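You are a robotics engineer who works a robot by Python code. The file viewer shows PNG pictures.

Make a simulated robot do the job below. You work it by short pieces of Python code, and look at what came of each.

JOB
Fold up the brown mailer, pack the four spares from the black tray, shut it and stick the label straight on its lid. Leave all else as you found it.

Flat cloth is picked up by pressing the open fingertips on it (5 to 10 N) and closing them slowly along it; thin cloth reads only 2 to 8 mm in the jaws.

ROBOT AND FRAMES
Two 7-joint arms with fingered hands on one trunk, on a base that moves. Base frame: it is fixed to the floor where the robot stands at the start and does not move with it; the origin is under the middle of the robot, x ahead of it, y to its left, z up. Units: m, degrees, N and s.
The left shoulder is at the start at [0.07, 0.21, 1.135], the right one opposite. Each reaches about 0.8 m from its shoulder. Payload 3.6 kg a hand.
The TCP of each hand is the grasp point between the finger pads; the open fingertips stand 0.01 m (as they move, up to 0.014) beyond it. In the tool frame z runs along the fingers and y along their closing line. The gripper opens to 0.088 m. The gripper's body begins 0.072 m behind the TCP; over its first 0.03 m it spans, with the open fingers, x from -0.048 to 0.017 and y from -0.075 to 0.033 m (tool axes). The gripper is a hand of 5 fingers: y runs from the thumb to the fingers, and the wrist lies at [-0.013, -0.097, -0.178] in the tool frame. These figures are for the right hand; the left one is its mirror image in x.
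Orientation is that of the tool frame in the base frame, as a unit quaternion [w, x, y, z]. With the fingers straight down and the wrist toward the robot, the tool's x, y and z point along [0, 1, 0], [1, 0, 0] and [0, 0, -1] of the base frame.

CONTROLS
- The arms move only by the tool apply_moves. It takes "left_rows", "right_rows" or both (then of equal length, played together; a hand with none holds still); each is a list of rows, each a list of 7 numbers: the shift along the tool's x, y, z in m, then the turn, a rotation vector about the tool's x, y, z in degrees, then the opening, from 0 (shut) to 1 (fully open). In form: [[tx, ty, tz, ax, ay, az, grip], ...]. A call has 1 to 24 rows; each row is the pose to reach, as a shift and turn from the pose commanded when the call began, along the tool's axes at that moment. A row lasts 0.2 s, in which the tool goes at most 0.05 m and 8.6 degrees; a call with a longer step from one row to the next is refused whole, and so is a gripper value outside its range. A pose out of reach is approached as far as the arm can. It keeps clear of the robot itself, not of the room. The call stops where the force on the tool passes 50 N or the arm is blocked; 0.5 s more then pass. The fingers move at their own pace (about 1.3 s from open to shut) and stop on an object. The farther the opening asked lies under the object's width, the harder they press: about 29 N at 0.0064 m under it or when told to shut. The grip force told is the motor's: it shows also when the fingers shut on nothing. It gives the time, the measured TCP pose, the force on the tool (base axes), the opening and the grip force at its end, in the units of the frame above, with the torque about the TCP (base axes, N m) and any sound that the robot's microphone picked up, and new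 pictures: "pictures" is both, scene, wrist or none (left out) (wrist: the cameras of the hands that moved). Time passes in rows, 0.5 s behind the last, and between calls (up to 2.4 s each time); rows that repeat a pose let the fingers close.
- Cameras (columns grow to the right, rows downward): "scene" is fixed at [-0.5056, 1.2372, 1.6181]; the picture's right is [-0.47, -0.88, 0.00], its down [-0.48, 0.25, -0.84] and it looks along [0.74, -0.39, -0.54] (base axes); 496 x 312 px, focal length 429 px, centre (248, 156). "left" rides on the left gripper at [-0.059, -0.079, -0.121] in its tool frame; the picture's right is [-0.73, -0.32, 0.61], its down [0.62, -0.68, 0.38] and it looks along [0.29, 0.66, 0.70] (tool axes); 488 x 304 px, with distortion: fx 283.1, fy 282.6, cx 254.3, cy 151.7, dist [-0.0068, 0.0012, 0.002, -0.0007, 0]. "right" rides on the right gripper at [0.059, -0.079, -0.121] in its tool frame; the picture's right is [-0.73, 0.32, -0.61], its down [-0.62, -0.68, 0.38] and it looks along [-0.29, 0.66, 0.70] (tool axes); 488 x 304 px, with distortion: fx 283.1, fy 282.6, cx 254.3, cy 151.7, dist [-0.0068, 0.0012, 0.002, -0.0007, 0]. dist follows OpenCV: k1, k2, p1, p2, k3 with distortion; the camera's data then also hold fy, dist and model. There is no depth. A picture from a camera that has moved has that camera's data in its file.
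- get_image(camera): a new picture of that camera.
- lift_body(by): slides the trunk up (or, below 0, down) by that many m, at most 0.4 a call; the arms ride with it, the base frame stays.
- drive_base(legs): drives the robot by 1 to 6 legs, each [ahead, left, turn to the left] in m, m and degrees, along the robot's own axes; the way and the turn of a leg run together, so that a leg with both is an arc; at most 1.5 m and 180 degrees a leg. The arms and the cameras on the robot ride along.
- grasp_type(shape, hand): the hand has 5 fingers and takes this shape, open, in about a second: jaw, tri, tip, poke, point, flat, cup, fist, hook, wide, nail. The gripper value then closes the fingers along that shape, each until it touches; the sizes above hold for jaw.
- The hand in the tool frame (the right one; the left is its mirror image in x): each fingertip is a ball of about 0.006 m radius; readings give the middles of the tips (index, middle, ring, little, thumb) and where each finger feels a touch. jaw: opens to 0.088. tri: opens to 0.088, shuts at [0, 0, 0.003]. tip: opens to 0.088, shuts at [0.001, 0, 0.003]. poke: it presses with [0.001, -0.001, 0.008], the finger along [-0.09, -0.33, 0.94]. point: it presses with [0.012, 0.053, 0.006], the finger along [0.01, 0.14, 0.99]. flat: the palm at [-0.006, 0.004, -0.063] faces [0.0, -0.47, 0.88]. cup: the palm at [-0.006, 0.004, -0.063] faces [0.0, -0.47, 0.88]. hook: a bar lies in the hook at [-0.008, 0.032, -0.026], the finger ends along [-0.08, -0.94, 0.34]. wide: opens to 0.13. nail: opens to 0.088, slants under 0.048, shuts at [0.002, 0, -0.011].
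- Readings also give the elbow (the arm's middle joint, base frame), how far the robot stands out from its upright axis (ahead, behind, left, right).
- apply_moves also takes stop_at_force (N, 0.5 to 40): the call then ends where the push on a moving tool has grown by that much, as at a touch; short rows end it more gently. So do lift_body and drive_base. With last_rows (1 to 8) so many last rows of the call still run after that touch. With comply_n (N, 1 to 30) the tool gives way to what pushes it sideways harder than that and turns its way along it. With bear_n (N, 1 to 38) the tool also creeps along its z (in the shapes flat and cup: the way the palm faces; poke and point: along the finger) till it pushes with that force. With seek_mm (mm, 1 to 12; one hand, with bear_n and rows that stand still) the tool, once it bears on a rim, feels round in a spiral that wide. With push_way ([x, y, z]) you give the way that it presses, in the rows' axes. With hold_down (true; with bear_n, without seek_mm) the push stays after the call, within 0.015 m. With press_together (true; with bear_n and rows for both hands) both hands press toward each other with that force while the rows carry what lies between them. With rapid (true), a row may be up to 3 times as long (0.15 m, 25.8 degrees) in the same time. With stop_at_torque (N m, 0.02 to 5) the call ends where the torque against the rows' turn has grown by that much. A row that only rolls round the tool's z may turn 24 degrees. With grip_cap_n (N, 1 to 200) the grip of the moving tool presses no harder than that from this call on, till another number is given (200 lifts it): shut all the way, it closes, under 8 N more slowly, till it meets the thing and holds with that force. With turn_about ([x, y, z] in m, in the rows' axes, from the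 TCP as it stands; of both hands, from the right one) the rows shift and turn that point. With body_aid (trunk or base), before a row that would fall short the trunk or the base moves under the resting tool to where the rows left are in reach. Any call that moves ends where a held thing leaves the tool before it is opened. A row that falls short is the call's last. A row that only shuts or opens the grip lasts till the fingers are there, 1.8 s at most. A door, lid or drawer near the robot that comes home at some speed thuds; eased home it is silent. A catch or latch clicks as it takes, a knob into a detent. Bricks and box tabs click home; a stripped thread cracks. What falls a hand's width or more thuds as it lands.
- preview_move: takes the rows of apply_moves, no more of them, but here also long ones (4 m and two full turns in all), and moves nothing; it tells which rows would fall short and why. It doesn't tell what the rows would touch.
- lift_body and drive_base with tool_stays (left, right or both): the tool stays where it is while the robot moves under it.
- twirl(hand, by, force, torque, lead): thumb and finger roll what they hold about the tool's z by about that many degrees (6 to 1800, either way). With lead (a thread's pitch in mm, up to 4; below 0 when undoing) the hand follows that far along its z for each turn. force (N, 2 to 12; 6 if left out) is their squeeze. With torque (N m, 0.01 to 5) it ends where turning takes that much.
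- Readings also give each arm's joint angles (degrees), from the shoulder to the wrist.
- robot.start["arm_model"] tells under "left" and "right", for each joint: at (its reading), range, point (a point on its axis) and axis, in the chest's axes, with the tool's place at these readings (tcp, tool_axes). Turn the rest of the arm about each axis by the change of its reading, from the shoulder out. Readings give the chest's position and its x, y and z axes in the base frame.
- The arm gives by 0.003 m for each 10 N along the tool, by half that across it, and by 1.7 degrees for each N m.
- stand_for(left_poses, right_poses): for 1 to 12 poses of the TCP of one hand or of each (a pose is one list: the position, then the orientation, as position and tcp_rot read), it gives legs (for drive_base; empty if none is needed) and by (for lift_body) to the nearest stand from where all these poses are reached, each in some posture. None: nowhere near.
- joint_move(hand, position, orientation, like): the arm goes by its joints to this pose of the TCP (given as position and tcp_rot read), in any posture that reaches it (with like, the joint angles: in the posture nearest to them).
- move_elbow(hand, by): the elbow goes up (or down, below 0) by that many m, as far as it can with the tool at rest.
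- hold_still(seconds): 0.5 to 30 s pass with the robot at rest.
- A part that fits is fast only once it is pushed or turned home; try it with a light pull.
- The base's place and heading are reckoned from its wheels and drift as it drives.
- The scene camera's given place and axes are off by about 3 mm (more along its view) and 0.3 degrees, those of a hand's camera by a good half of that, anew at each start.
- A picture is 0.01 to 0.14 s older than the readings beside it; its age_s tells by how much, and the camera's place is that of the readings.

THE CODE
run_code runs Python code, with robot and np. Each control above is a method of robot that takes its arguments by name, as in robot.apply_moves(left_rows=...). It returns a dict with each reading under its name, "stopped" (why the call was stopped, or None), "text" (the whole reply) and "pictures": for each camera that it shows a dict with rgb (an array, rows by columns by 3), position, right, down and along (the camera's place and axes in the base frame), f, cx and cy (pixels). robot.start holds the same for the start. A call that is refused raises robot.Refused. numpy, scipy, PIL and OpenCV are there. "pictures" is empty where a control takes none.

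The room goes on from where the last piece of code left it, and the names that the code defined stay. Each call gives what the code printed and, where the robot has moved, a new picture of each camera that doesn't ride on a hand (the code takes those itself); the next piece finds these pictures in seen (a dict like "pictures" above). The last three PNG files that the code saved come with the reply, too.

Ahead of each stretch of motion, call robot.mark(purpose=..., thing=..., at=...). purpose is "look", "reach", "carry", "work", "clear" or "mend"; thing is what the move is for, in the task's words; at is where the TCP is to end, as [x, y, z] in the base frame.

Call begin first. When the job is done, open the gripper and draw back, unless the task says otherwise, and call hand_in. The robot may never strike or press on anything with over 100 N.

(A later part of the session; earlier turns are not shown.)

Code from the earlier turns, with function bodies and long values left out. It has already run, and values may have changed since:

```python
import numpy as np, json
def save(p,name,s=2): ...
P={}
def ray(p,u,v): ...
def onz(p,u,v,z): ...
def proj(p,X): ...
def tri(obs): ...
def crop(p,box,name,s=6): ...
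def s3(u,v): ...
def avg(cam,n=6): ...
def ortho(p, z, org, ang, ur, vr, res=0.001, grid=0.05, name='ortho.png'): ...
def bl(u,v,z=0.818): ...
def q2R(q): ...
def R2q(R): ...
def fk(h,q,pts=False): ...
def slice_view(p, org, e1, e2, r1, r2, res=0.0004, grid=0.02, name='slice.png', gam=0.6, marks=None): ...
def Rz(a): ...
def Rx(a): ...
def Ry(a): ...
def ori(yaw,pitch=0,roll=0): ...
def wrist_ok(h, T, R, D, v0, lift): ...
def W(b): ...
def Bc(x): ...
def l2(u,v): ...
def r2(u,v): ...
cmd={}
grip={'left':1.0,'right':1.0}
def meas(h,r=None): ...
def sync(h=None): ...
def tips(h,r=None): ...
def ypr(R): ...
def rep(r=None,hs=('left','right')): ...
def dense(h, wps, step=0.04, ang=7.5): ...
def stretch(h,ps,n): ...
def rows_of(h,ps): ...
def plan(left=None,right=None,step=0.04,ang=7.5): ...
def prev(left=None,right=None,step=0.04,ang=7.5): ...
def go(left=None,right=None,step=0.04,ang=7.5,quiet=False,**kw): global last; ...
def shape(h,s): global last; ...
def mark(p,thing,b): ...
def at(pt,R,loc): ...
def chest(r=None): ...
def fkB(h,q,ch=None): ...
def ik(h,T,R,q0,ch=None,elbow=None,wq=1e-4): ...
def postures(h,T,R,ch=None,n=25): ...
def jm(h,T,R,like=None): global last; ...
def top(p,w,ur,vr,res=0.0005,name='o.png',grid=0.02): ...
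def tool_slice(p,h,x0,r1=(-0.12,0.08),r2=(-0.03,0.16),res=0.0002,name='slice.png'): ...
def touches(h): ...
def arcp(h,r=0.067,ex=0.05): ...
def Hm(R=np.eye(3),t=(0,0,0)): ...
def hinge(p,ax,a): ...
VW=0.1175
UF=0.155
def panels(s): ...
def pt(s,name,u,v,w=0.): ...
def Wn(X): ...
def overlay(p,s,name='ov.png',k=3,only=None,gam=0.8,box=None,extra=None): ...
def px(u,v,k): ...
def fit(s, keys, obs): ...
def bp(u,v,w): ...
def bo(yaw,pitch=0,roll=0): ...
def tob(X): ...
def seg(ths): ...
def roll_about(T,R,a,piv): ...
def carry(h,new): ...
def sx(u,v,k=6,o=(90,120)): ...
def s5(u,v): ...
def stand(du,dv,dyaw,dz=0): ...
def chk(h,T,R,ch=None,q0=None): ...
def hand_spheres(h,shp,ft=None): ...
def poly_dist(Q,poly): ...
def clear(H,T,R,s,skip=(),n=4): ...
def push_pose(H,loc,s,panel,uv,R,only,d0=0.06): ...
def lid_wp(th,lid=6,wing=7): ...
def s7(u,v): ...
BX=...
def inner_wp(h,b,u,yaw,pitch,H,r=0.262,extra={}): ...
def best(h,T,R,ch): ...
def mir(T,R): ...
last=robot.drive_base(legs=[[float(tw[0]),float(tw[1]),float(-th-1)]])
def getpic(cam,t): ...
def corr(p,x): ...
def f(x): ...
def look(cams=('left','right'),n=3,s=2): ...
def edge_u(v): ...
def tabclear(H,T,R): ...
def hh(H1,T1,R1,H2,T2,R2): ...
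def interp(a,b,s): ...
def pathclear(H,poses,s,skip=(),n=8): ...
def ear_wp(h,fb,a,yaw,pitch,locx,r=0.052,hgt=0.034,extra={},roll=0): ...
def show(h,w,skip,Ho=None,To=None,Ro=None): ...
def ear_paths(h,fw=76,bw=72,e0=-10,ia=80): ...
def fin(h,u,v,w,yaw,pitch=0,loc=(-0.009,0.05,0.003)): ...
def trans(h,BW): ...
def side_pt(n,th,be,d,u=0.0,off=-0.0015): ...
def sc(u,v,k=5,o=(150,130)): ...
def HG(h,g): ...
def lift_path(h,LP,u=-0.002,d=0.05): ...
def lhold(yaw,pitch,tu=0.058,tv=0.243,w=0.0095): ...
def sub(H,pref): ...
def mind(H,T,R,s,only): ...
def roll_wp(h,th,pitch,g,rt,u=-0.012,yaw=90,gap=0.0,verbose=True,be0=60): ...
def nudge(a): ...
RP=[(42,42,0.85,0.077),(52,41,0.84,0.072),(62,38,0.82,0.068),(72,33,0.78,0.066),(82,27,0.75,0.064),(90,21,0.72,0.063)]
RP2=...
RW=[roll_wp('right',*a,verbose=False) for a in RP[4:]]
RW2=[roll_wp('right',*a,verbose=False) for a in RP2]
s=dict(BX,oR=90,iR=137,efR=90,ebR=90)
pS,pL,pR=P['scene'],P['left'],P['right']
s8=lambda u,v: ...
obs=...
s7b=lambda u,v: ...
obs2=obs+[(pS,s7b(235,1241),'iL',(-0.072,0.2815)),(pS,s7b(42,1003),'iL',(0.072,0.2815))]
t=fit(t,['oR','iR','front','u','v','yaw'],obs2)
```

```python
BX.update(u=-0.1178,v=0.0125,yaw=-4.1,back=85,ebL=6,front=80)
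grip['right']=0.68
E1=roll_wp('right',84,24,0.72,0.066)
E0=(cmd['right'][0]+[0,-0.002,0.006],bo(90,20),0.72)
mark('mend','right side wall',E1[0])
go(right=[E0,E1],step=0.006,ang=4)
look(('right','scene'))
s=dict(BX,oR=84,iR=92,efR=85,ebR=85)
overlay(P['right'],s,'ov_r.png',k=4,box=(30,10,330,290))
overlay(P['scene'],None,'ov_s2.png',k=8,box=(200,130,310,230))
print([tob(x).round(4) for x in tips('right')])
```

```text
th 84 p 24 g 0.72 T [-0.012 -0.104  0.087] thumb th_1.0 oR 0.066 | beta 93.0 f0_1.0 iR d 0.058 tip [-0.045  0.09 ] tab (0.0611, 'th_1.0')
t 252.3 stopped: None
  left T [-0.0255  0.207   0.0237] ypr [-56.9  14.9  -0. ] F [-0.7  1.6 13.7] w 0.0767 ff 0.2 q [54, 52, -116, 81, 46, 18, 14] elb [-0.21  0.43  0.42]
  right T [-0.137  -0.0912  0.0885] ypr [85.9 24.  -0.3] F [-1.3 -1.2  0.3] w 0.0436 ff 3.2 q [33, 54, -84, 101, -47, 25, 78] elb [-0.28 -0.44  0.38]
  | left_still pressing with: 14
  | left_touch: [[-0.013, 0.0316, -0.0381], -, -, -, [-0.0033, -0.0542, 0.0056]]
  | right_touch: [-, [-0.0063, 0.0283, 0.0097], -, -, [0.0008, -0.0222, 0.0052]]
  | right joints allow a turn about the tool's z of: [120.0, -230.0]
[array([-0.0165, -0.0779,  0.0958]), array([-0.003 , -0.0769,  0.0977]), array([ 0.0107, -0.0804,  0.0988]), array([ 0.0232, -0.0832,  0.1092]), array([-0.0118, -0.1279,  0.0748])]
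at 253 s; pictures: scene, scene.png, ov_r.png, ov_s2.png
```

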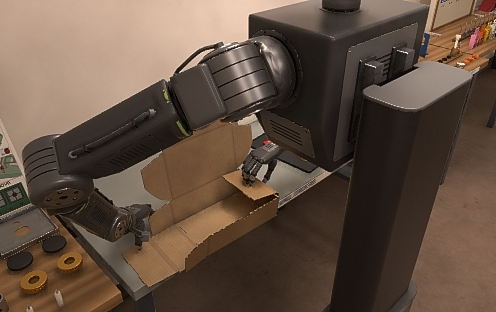

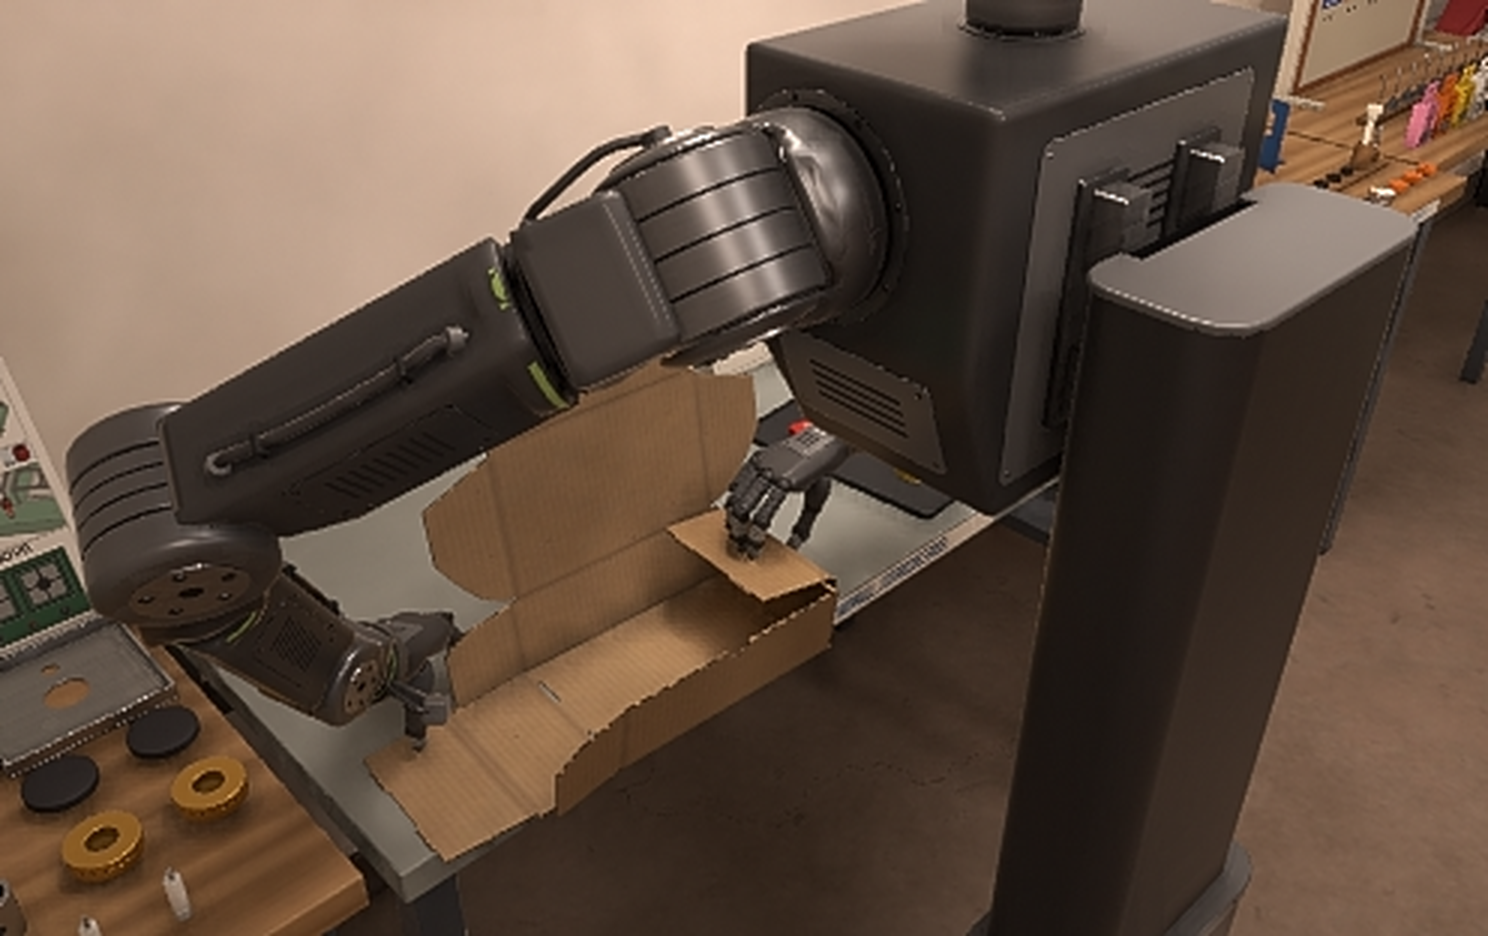

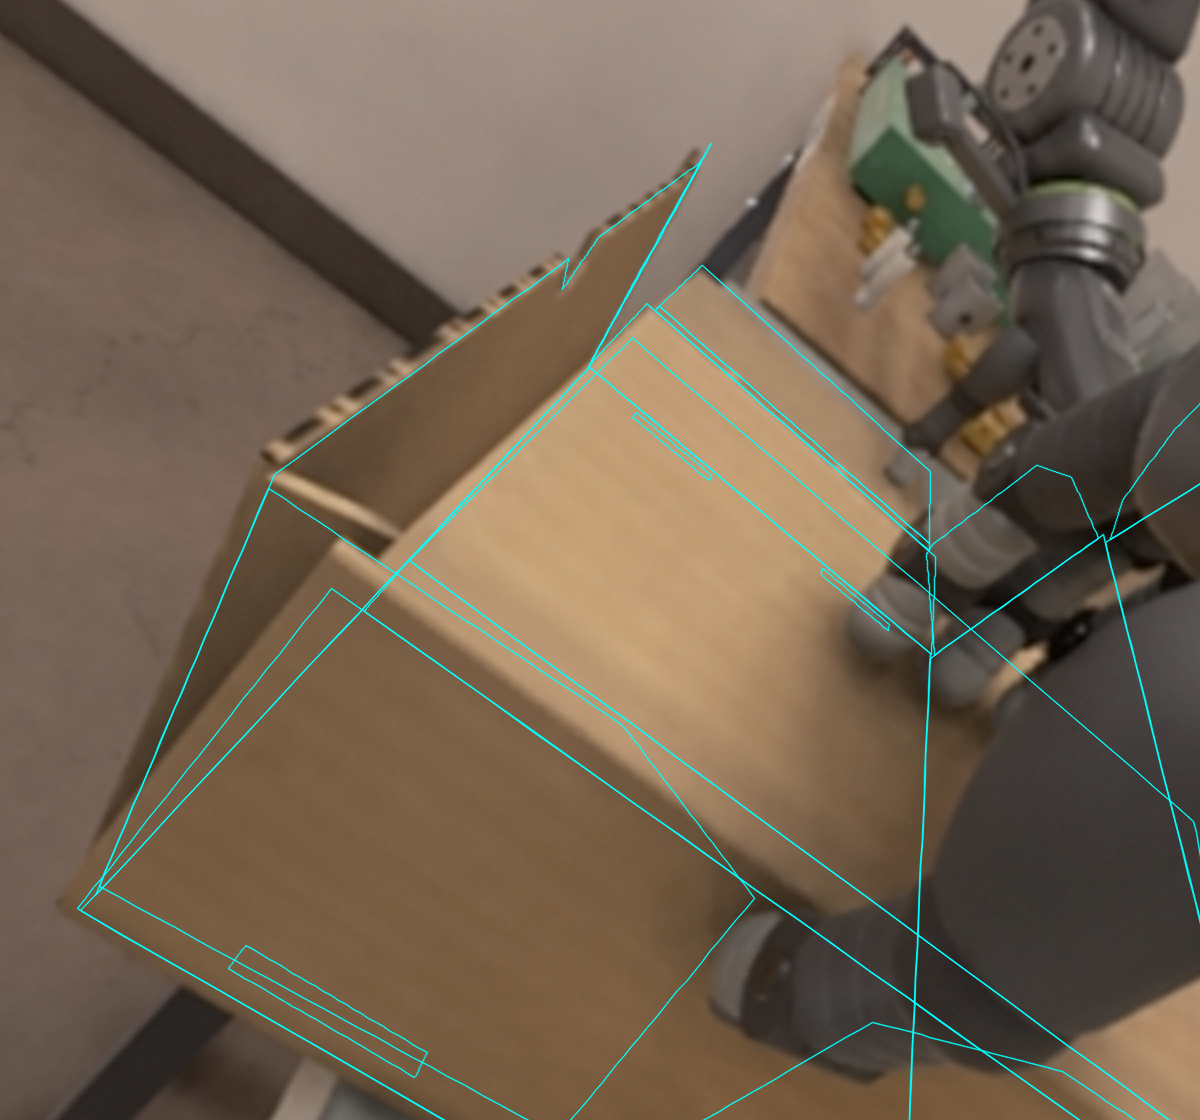

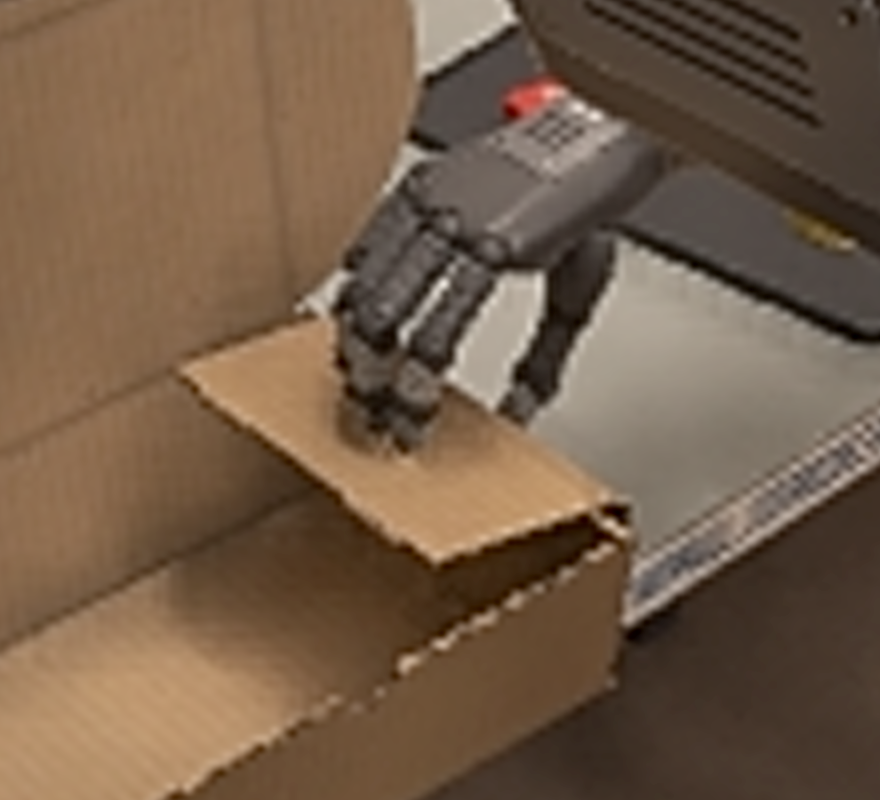

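```python
print(last['text'])
last=robot.hold_still(seconds=0.5); rep()
print([tob(x).round(4) for x in tips('right')])
```

```text
t: 252.3
left_position: [0.3647, 1.0767, 0.8437]
left_tcp_rot: [0.118, 0.9, 0.415, 0.054]
left_ft_force: [-1.1, 1.3, 13.7]
left_still pressing with: 14
left_torque: [0.42, 0.58, -0.01]
left_grip_width: 0.0767
left_finger_force: 0.2
left_shape: jaw
left_fingertips: [[-0.005, 0.0437, 0.0045], [0.0085, 0.0507, 0.0042], [0.0229, 0.0507, -0.0005], [0.0359, 0.0489, -0.0165], [-0.0005, -0.049, 0.0011]]
left_touch: [[-0.013, 0.0316, -0.0381], -, -, -, [-0.0033, -0.0542, 0.0056]]
left_joint angles: [54.1, 51.5, -116.5, 81.0, 46.3, 17.7, 13.7]
left_elbow: [0.1214, 1.2351, 1.2354]
right_position: [0.3422, 0.7591, 0.9085]
right_tcp_rot: [-0.02, -0.106, 0.972, 0.207]
right_ft_force: [-0.9, -1.5, 0.3]
right_torque: [0.03, -0.01, 0.03]
right_grip_width: 0.0436
right_finger_force: 3.2
right_shape: jaw
right_fingertips: [[0.0047, 0.0276, 0.0043], [-0.0088, 0.0292, 0.003], [-0.0225, 0.0265, 0.0006], [-0.035, 0.0281, -0.0099], [0.0002, -0.0266, 0.0031]]
right_touch: [-, [-0.0063, 0.0283, 0.0097], -, -, [0.0008, -0.0222, 0.0052]]
right_joint angles: [33.1, 53.8, -84.4, 100.7, -47.4, 25.1, 77.6]
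right_elbow: [0.3024, 0.3793, 1.1976]
right joints allow a turn about the tool's z of: [120.0, -230.0]
trunk travel left (down, up): [-0.906, 0.034]
robot x, y, heading: [0.0095, 0.7619, 14.6]
stands out: [0.49, 0.267, 0.506, 0.509]
chest position: [0.0089, 0.7599, 1.3697]
chest axes: [[0.9659, 0.259, -0.0007], [-0.259, 0.9659, 0.0005], [0.0008, -0.0003, 1.0]]
t 255.1 stopped: None
  left T [-0.0247  0.2072  0.0233] ypr [-56.9  15.    0.1] F [-1.   2.3 13.9] w 0.0782 ff 0.0 q [54, 52, -116, 81, 46, 18, 14] elb [-0.21  0.43  0.42]
  right T [-0.137  -0.0908  0.0884] ypr [85.9 24.  -0.3] F [ 0.2 -1.6  0. ] w 0.0407 ff 0.1 q [33, 54, -84, 101, -47, 25, 78] elb [-0.28 -0.44  0.38]
  | left_mean force: [-1.32, 2.46, 12.57]
  | left_still pressing with: 14
  | left_touch: [[-0.0131, 0.0307, -0.0378], -, -, -, [-0.0041, -0.0538, 0.0051]]
  | right_mean force: [0.67, -1.08, -0.34]
  | right_touch: [-, [-0.0061, 0.023, 0.0106], -, -, [0.0003, -0.0237, 0.0049]]
[array([-0.0172, -0.079 ,  0.0965]), array([-0.0028, -0.0807,  0.0956]), array([ 0.0116, -0.086 ,  0.0965]), array([ 0.0235, -0.0883,  0.1063]), array([-0.012 , -0.1298,  0.0741])]
at 255 s; pictures: scene
```

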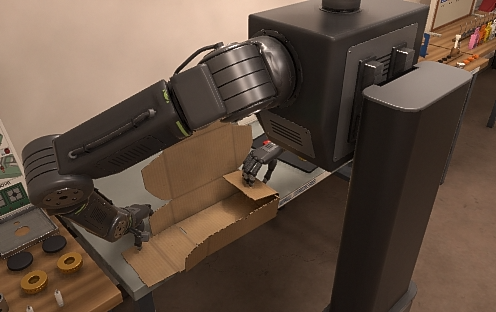

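```python
print(rows_of('right',dense('right',[E1])))
go(right=[(E1[0],E1[1],0.76)])
look(('right','scene'))
s=dict(BX,oR=83,iR=92,efR=85,ebR=85)
overlay(P['right'],s,'ov_r.png',k=4,box=(30,10,330,290))
overlay(P['scene'],None,'ov_s2.png',k=8,box=(200,130,310,230))
print([tob(x).round(4) for x in tips('right')])
```

```text
[[0.0, 0.0, 0.0, -3.0430679817492106e-15, 3.951314738703751e-18, -4.611285633608848e-18, 0.72]]
t 258.6 stopped: None
  left T [-0.0247  0.207   0.0234] ypr [-56.8  15.    0. ] F [-0.5  3.1 12.9] w 0.0783 ff 0.0 q [54, 52, -116, 81, 46, 18, 14] elb [-0.21  0.43  0.42]
  right T [-0.1371 -0.0903  0.0891] ypr [85.9 24.  -0.3] F [ 0.2 -0.2  0.5] w 0.0686 ff 0.1 q [33, 54, -84, 101, -47, 25, 78] elb [-0.28 -0.44  0.38]
  | left_mean force: [-1.45, 1.77, 13.02]
  | left_still pressing with: 14
  | left_touch: [[-0.0134, 0.0309, -0.038], -, -, -, [-0.0035, -0.0539, 0.0058]]
  | right_mean force: [0.24, -0.68, 0.28]
  | right_touch: [-, [-0.0069, 0.0429, 0.0104], -, -, -]
  | right joints allow a turn about the tool's z of: [120.0, -230.0]
[array([-0.017, -0.067,  0.101]), array([-0.0032, -0.0655,  0.1031]), array([ 0.0105, -0.0675,  0.1052]), array([ 0.023 , -0.0725,  0.1163]), array([-0.0112, -0.1393,  0.0695])]
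at 259 s; pictures: scene, scene.png, ov_r.png, ov_s2.png
```

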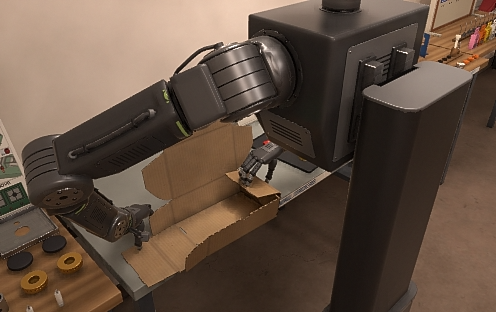

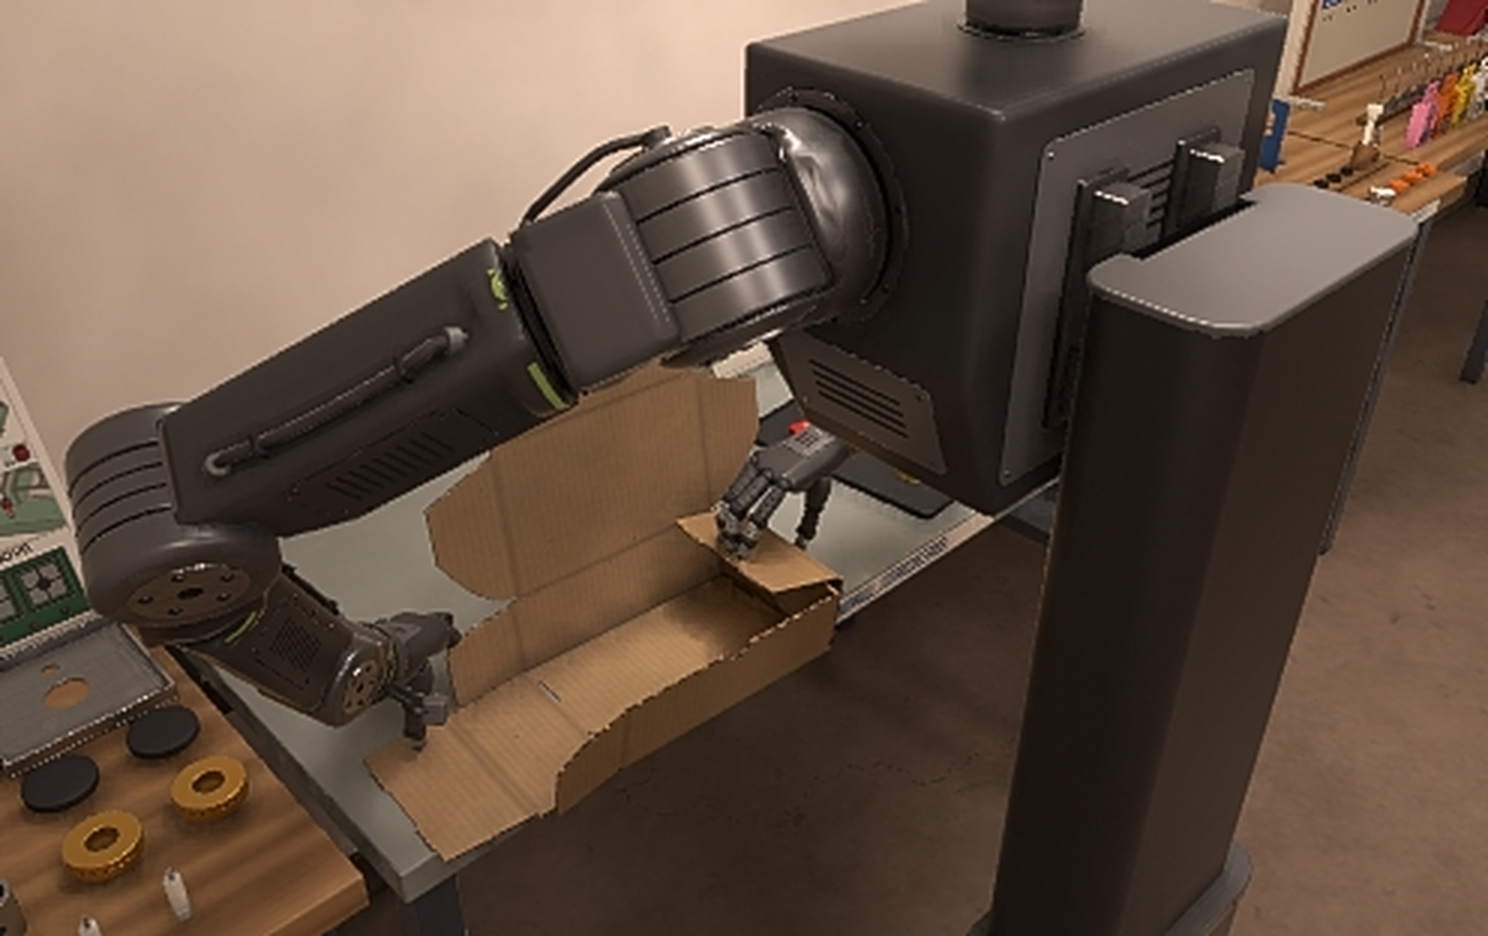

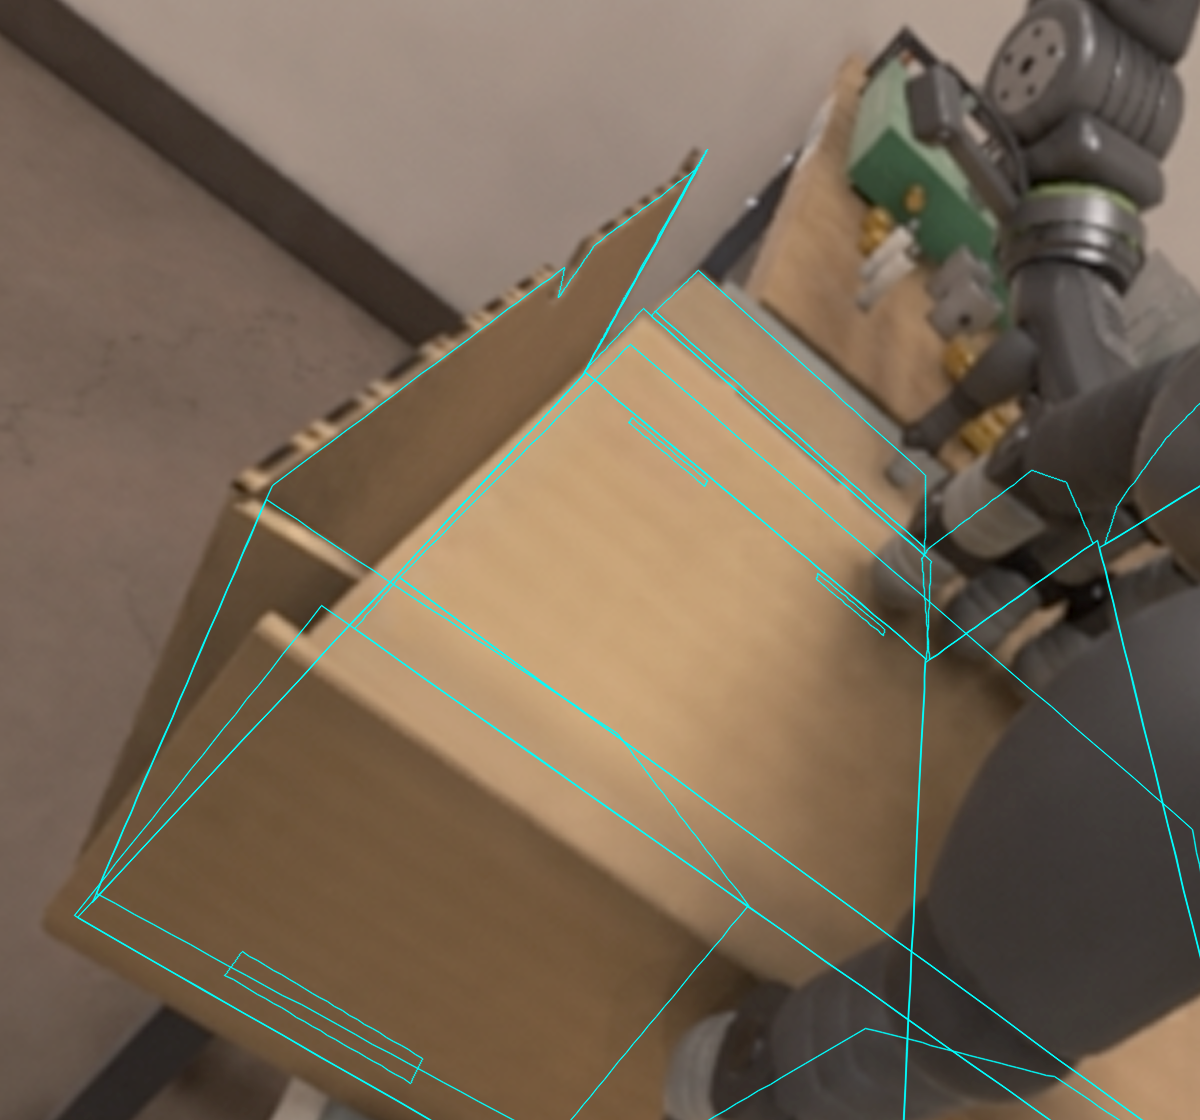

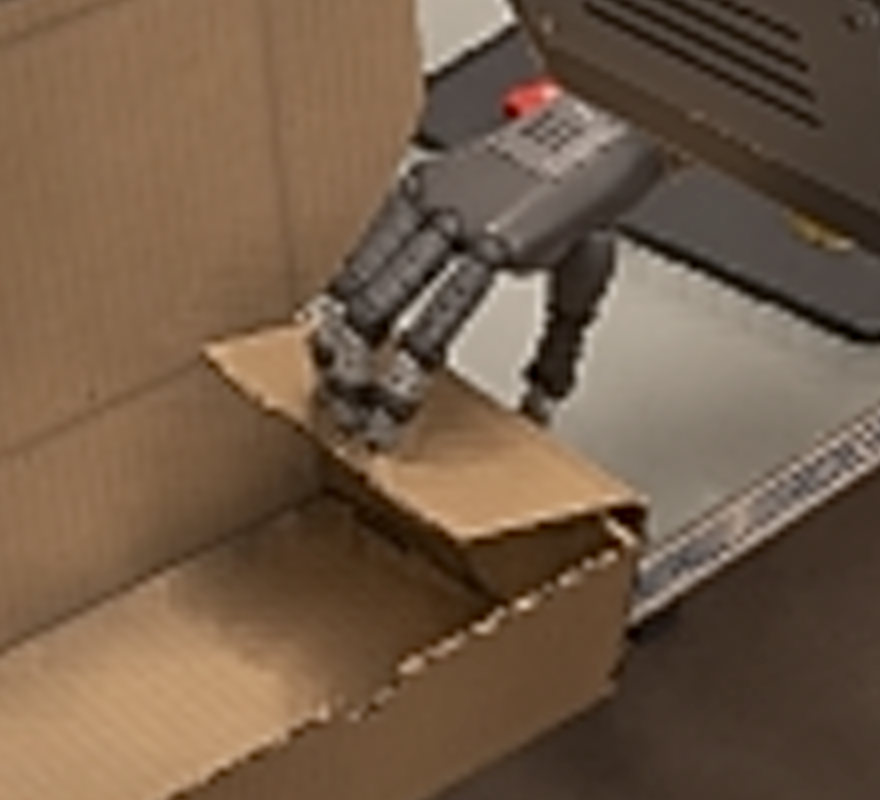

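```python
pS,pR=P['scene'],P['right']
r4=lambda u,v: sc(u,v,4,(30,10))
obs=[(pS,s8(470,541),'iR',(-0.072,-0.2815,-0.003)),(pS,s8(205,349),'iR',(0.072,-0.2815,-0.003)),(pS,s8(636,538),'front',(-UF,-VW,-0.0015)),
(pR,r4(640,313),'iR',(-0.072,-0.2815,-0.003)),(pR,r4(240,480),'front',(-UF,-VW,-0.0015)),(pR,r4(265,618),'oR',(-0.078,-0.1985,-0.0015)),(pR,r4(42,922),'oR',(-0.078,-0.1205,-0.003)),
(pS,px(443,861,3),'iL',(-0.072,0.2815)),(pS,px(363,758,3),'iL',(0.072,0.2815))]
t=fit(dict(BX,oR=84,iR=85),['oR','iR','front','u','v','yaw'],obs)
BX.update(u=t['u'],v=t['v'],yaw=t['yaw'])
RP3=[(85,19,0.70,0.064),(85,12,0.64,0.060),(85,5,0.58,0.056),(86,0,0.5,0.052)]
RW3=[roll_wp('right',*a) for a in RP3]
mark('work','roll the right side wall in',RW3[-1][0])
go(right=RW3,step=0.006,ang=4,stop_at_force=12)
look(('right','scene'))
s=dict(BX,oR=86,iR=137,efR=90,ebR=90)
overlay(P['right'],s,'ov_r.png',k=3)
overlay(P['scene'],None,'ov_s2.png',k=8,box=(200,130,310,230))
print([tob(x).round(4) for x in tips('right')])
```

```text
{'oR': 80.4009, 'iR': 91.264, 'front': 80.7499, 'u': -0.1192, 'v': 0.0115, 'yaw': -4.6624} res [ 0.8 -0.6  0.8 -0.7  2.2 -0.  -0.2  0.3  1.7 -2.7  0.9  0.4 -1.   0.7
  2.2 -0.5  1.3 -0.7]
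th 85 p 19 g 0.7 T [-0.012 -0.102  0.083] thumb th_1.0 oR 0.064 | beta 100.0 f0_1.0 iR d 0.057 tip [-0.044  0.079] tab (0.0594, 'th_1.0')
th 85 p 12 g 0.64 T [-0.012 -0.103  0.074] thumb th_1.0 oR 0.059 | beta 114.0 f0_1.0 iR d 0.055 tip [-0.047  0.059] tab (0.0554, 'th_1.0')
th 85 p 5 g 0.58 T [-0.012 -0.104  0.066] thumb th_1.0 oR 0.055 | beta 128.0 f1_1.0 iR d 0.054 tip [-0.055  0.041] tab (0.0515, 'th_1.0')
th 86 p 0 g 0.5 T [-0.012 -0.105  0.06 ] thumb th_1.0 oR 0.051 | beta 139.0 f0_1.0 iR d 0.052 tip [-0.064  0.028] tab (0.0472, 'f0_1.0')
t 260.7 stopped: stopped in row 6 (right hand): the force on the tool changed by as much as was asked; the commanded pose now lies on the row's line, as far along as the tool got
  left T [-0.0264  0.2051  0.0228] ypr [-56.8  14.9   0.1] F [ 1.3  1.8 13.3] w 0.0793 ff 0.0 q [54, 51, -116, 81, 46, 18, 14] elb [-0.21  0.43  0.42]
  right T [-0.1411 -0.0836  0.0795] ypr [85.1 12.3 -0.4] F [0.5 0.4 3.8] w 0.0516 ff 0.2 q [60, 48, -119, 106, -70, 6, 114] elb [-0.21 -0.42  0.43]
  | left_still pressing with: 14
  | left_touch: [[-0.0128, 0.0299, -0.0395], -, -, -, [-0.0016, -0.0547, 0.0059]]
  | right_touch: [-, [-0.0087, 0.0333, 0.0109], -, -, -]
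  | right joints allow a turn about the tool's z of: [100.0, -250.0]
  | stopped in row 6 (right hand): the force on the tool changed by as much as was asked; the commanded pose now lies on the row's line, as far along as the tool got
[array([-0.0189, -0.0655,  0.0827]), array([-0.0057, -0.0635,  0.0827]), array([ 0.0094, -0.0655,  0.0864]), array([ 0.0206, -0.0682,  0.0948]), array([-0.0133, -0.1289,  0.071 ])]
at 261 s; pictures: scene, scene.png, ov_r.png, ov_s2.png
```

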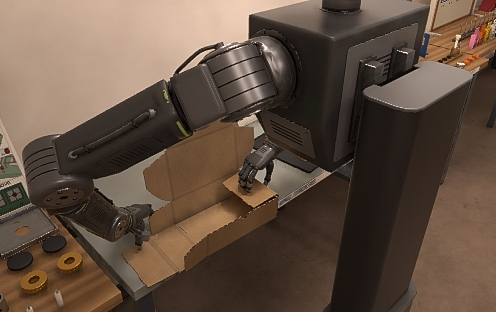

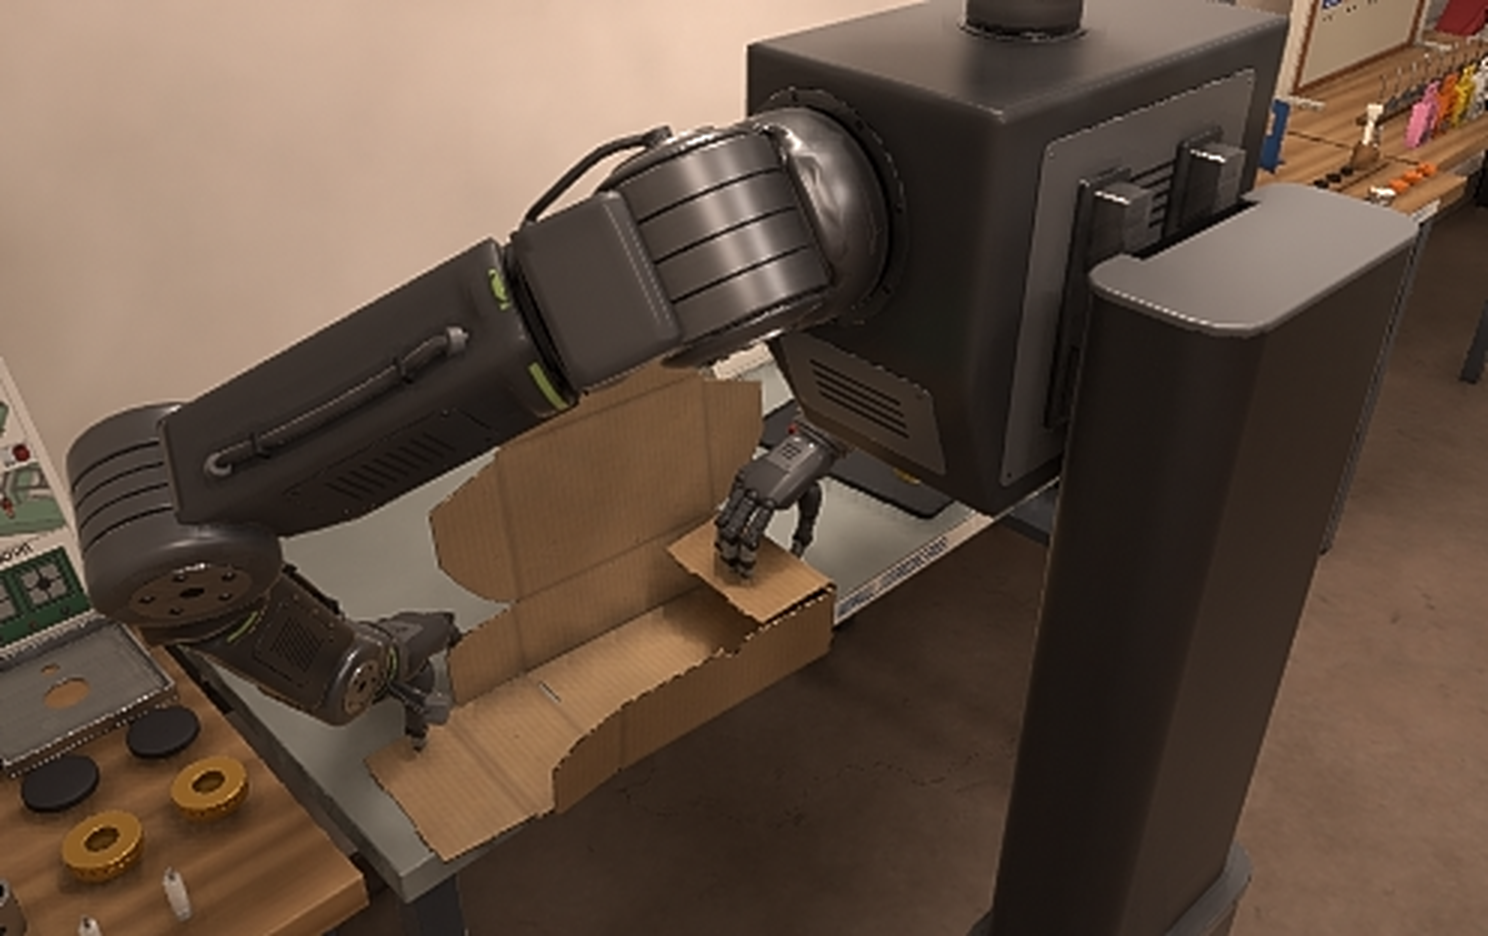

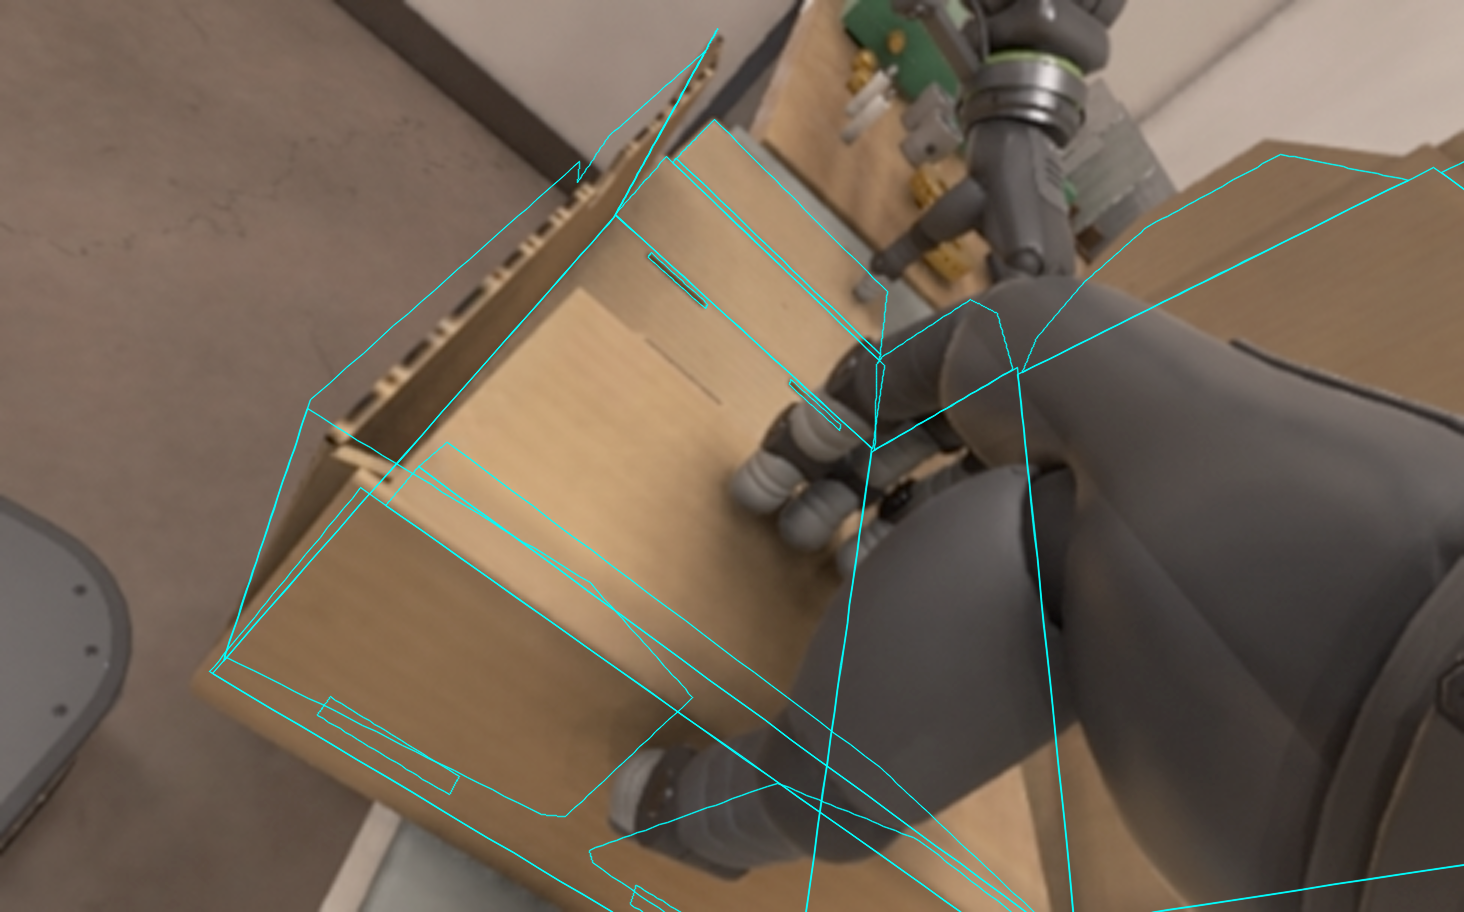

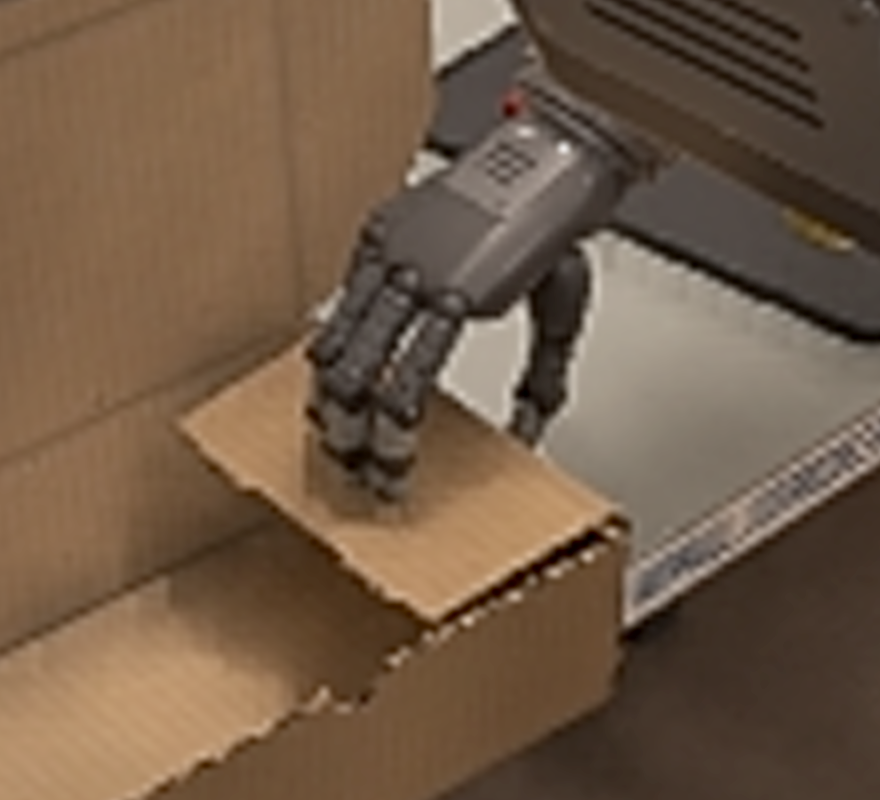

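```python
look(('left','right','scene'),n=5)
pS,pL,pR=P['scene'],P['left'],P['right']
obs=[(pS,s8(433,619),'iR',(-0.072,-0.2815,-0.003)),(pS,s8(178,423),'iR',(0.072,-0.2815,-0.003)),(pS,s8(621,528),'front',(-UF,-VW,-0.0015)),
(pR,px(581,288,3),'iR',(-0.072,-0.2815,-0.003)),(pR,px(333,435,3),'front',(-UF,-VW,-0.0015)),(pR,px(357,475,3),'oR',(-0.078,-0.1985,-0.0015)),(pR,px(193,685,3),'oR',(-0.078,-0.1205,-0.003)),
(pS,px(443,861,3),'iL',(-0.072,0.2815)),(pS,px(363,758,3),'iL',(0.072,0.2815)),(pR,px(678,280,3),'base',(-0.041,0.1147))]
t=fit(dict(BX,oR=89,iR=100,front=88),['oR','iR','front','u','v','yaw'],obs)
t.update(efR=100,ebR=90,back=88)
overlay(pR,None,'ov_r2.png',k=10,box=(85,110,185,200))
overlay(pR,t,'ov_r.png',k=10,box=(85,110,185,200))
overlay(pS,t,'ov_s.png',k=12,box=(215,150,295,225))
```

```text
{'oR': 89.4136, 'iR': 101.8801, 'front': 85.7117, 'u': -0.1167, 'v': 0.0111, 'yaw': -4.7374} res [ 0.7 -1.   0.2 -1.1  1.8 -0.6 -1.4 -0.7  1.7 -2.5  1.3  0.6 -1.2  1.1
  1.7 -1.3  0.9 -1.4 -1.   0.7]
at 264 s; pictures: ov_r2.png, ov_r.png, ov_s.png
```

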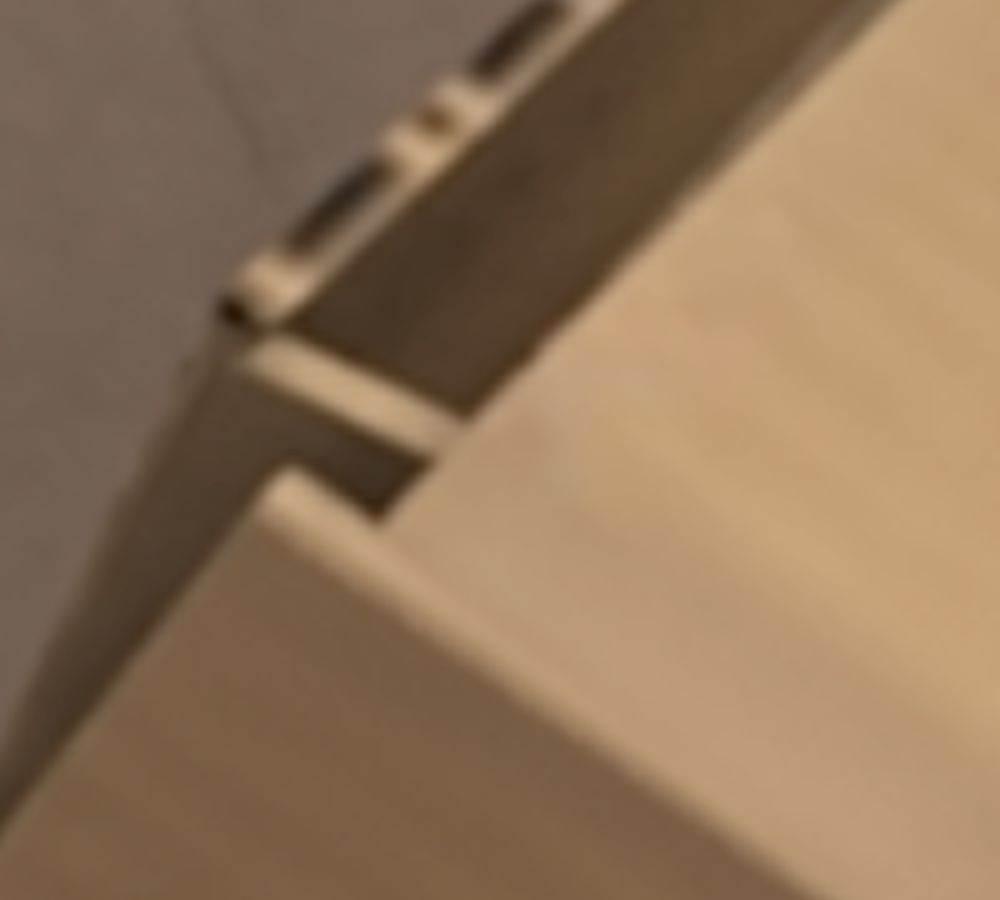

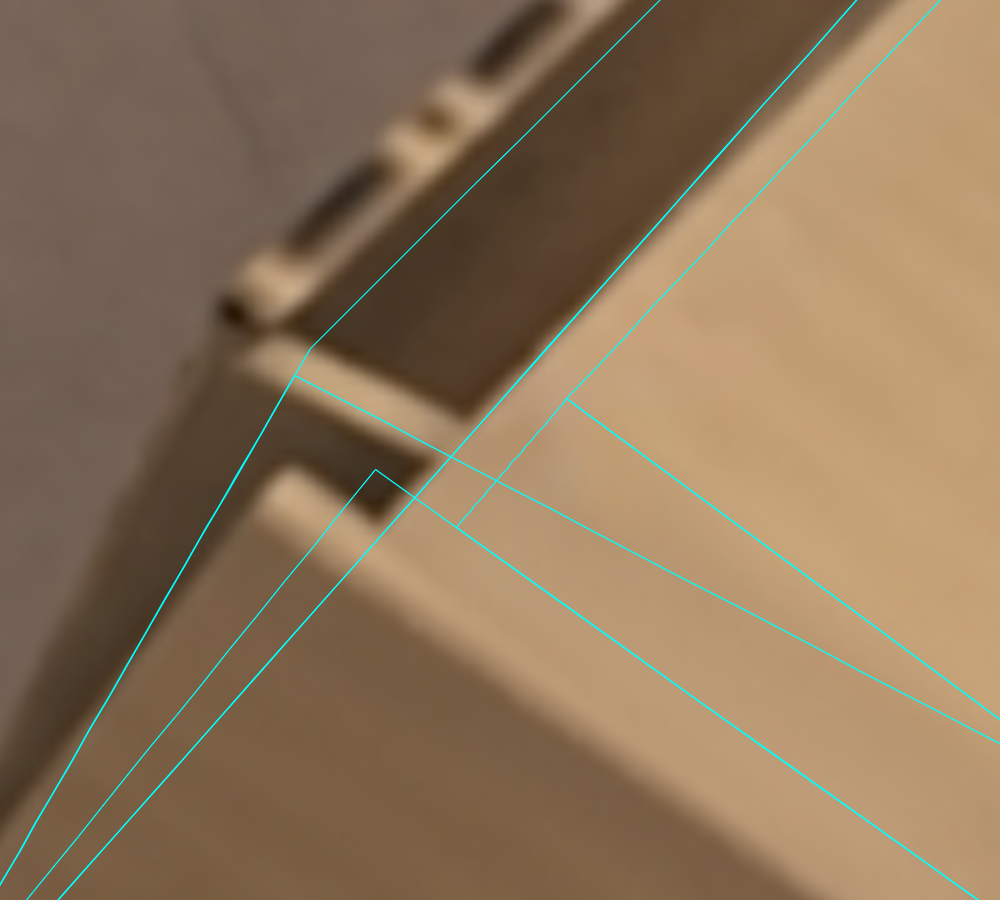

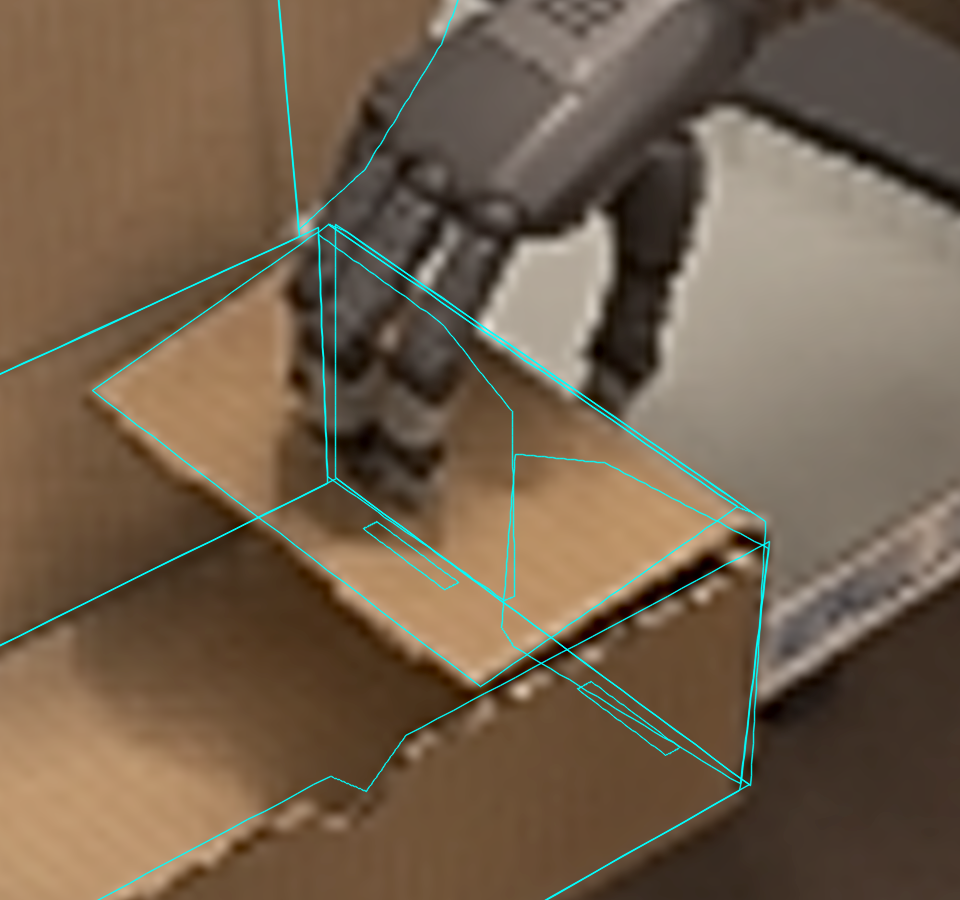

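```python
BX.update(u=t['u'],v=t['v'],yaw=t['yaw'])
sync('right')
th0=tips('right')[4]; print(tob(th0),np.round(last['right_fingertips'][4],4),last['right_grip_width'])
def thl(g): return np.array([0,-(0.0045+0.0445*g),0.002])
def piv(pitch,g,thp):
    R=bo(90,pitch); return (at(thp,R,thl(g)),R,g)
grip['right']=0.66
thp=th0+Rz(BX['yaw'])@[0,0.0,-0.002]
mark('mend','right side wall',piv(27,0.66,thp)[0])
go(right=[piv(17,0.66,thp),piv(22,0.66,thp),piv(27,0.66,thp)],step=0.01,ang=5)
look(('right','scene'),n=5)
print([tob(x).round(4) for x in tips('right')])
overlay(P['right'],None,'ov_r2.png',k=6,box=(50,90,210,240))
overlay(P['right'],dict(BX,oR=89,iR=86,front=80,efR=90),'ov_r.png',k=6,box=(50,90,210,240))
overlay(P['scene'],None,'ov_s.png',k=12,box=(215,150,295,225))
```

```text
[-0.01562954 -0.12869322  0.07102056] [-0.0009 -0.0334  0.0014] 0.0516
t 264.9 stopped: None
  left T [-0.0234  0.2059  0.0232] ypr [-56.7  15.    0. ] F [-0.2  0.7 14.5] w 0.0779 ff 0.1 q [54, 51, -116, 81, 46, 18, 14] elb [-0.21  0.43  0.42]
  right T [-0.1397 -0.0872  0.0852] ypr [85.2 26.8  0.4] F [-1.  -0.9  0. ] w 0.0588 ff 0.1 q [28, 53, -79, 99, -44, 28, 73] elb [-0.3  -0.44  0.37]
  | left_still pressing with: 14
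  | left_touch: [[-0.0133, 0.0322, -0.0379], -, -, -, [-0.0029, -0.0552, 0.0061]]
  | right_touch: [-, -, -, -, [-0.0004, -0.0325, 0.0038]]
  | right joints allow a turn about the tool's z of: [130.0, -230.0]
[array([-0.0196, -0.0677,  0.0977]), array([-0.0066, -0.0671,  0.0976]), array([ 0.0083, -0.0687,  0.1012]), array([ 0.0204, -0.0727,  0.1121]), array([-0.0149, -0.1339,  0.0656])]
at 265 s; pictures: scene, ov_r2.png, ov_r.png, ov_s.png
```

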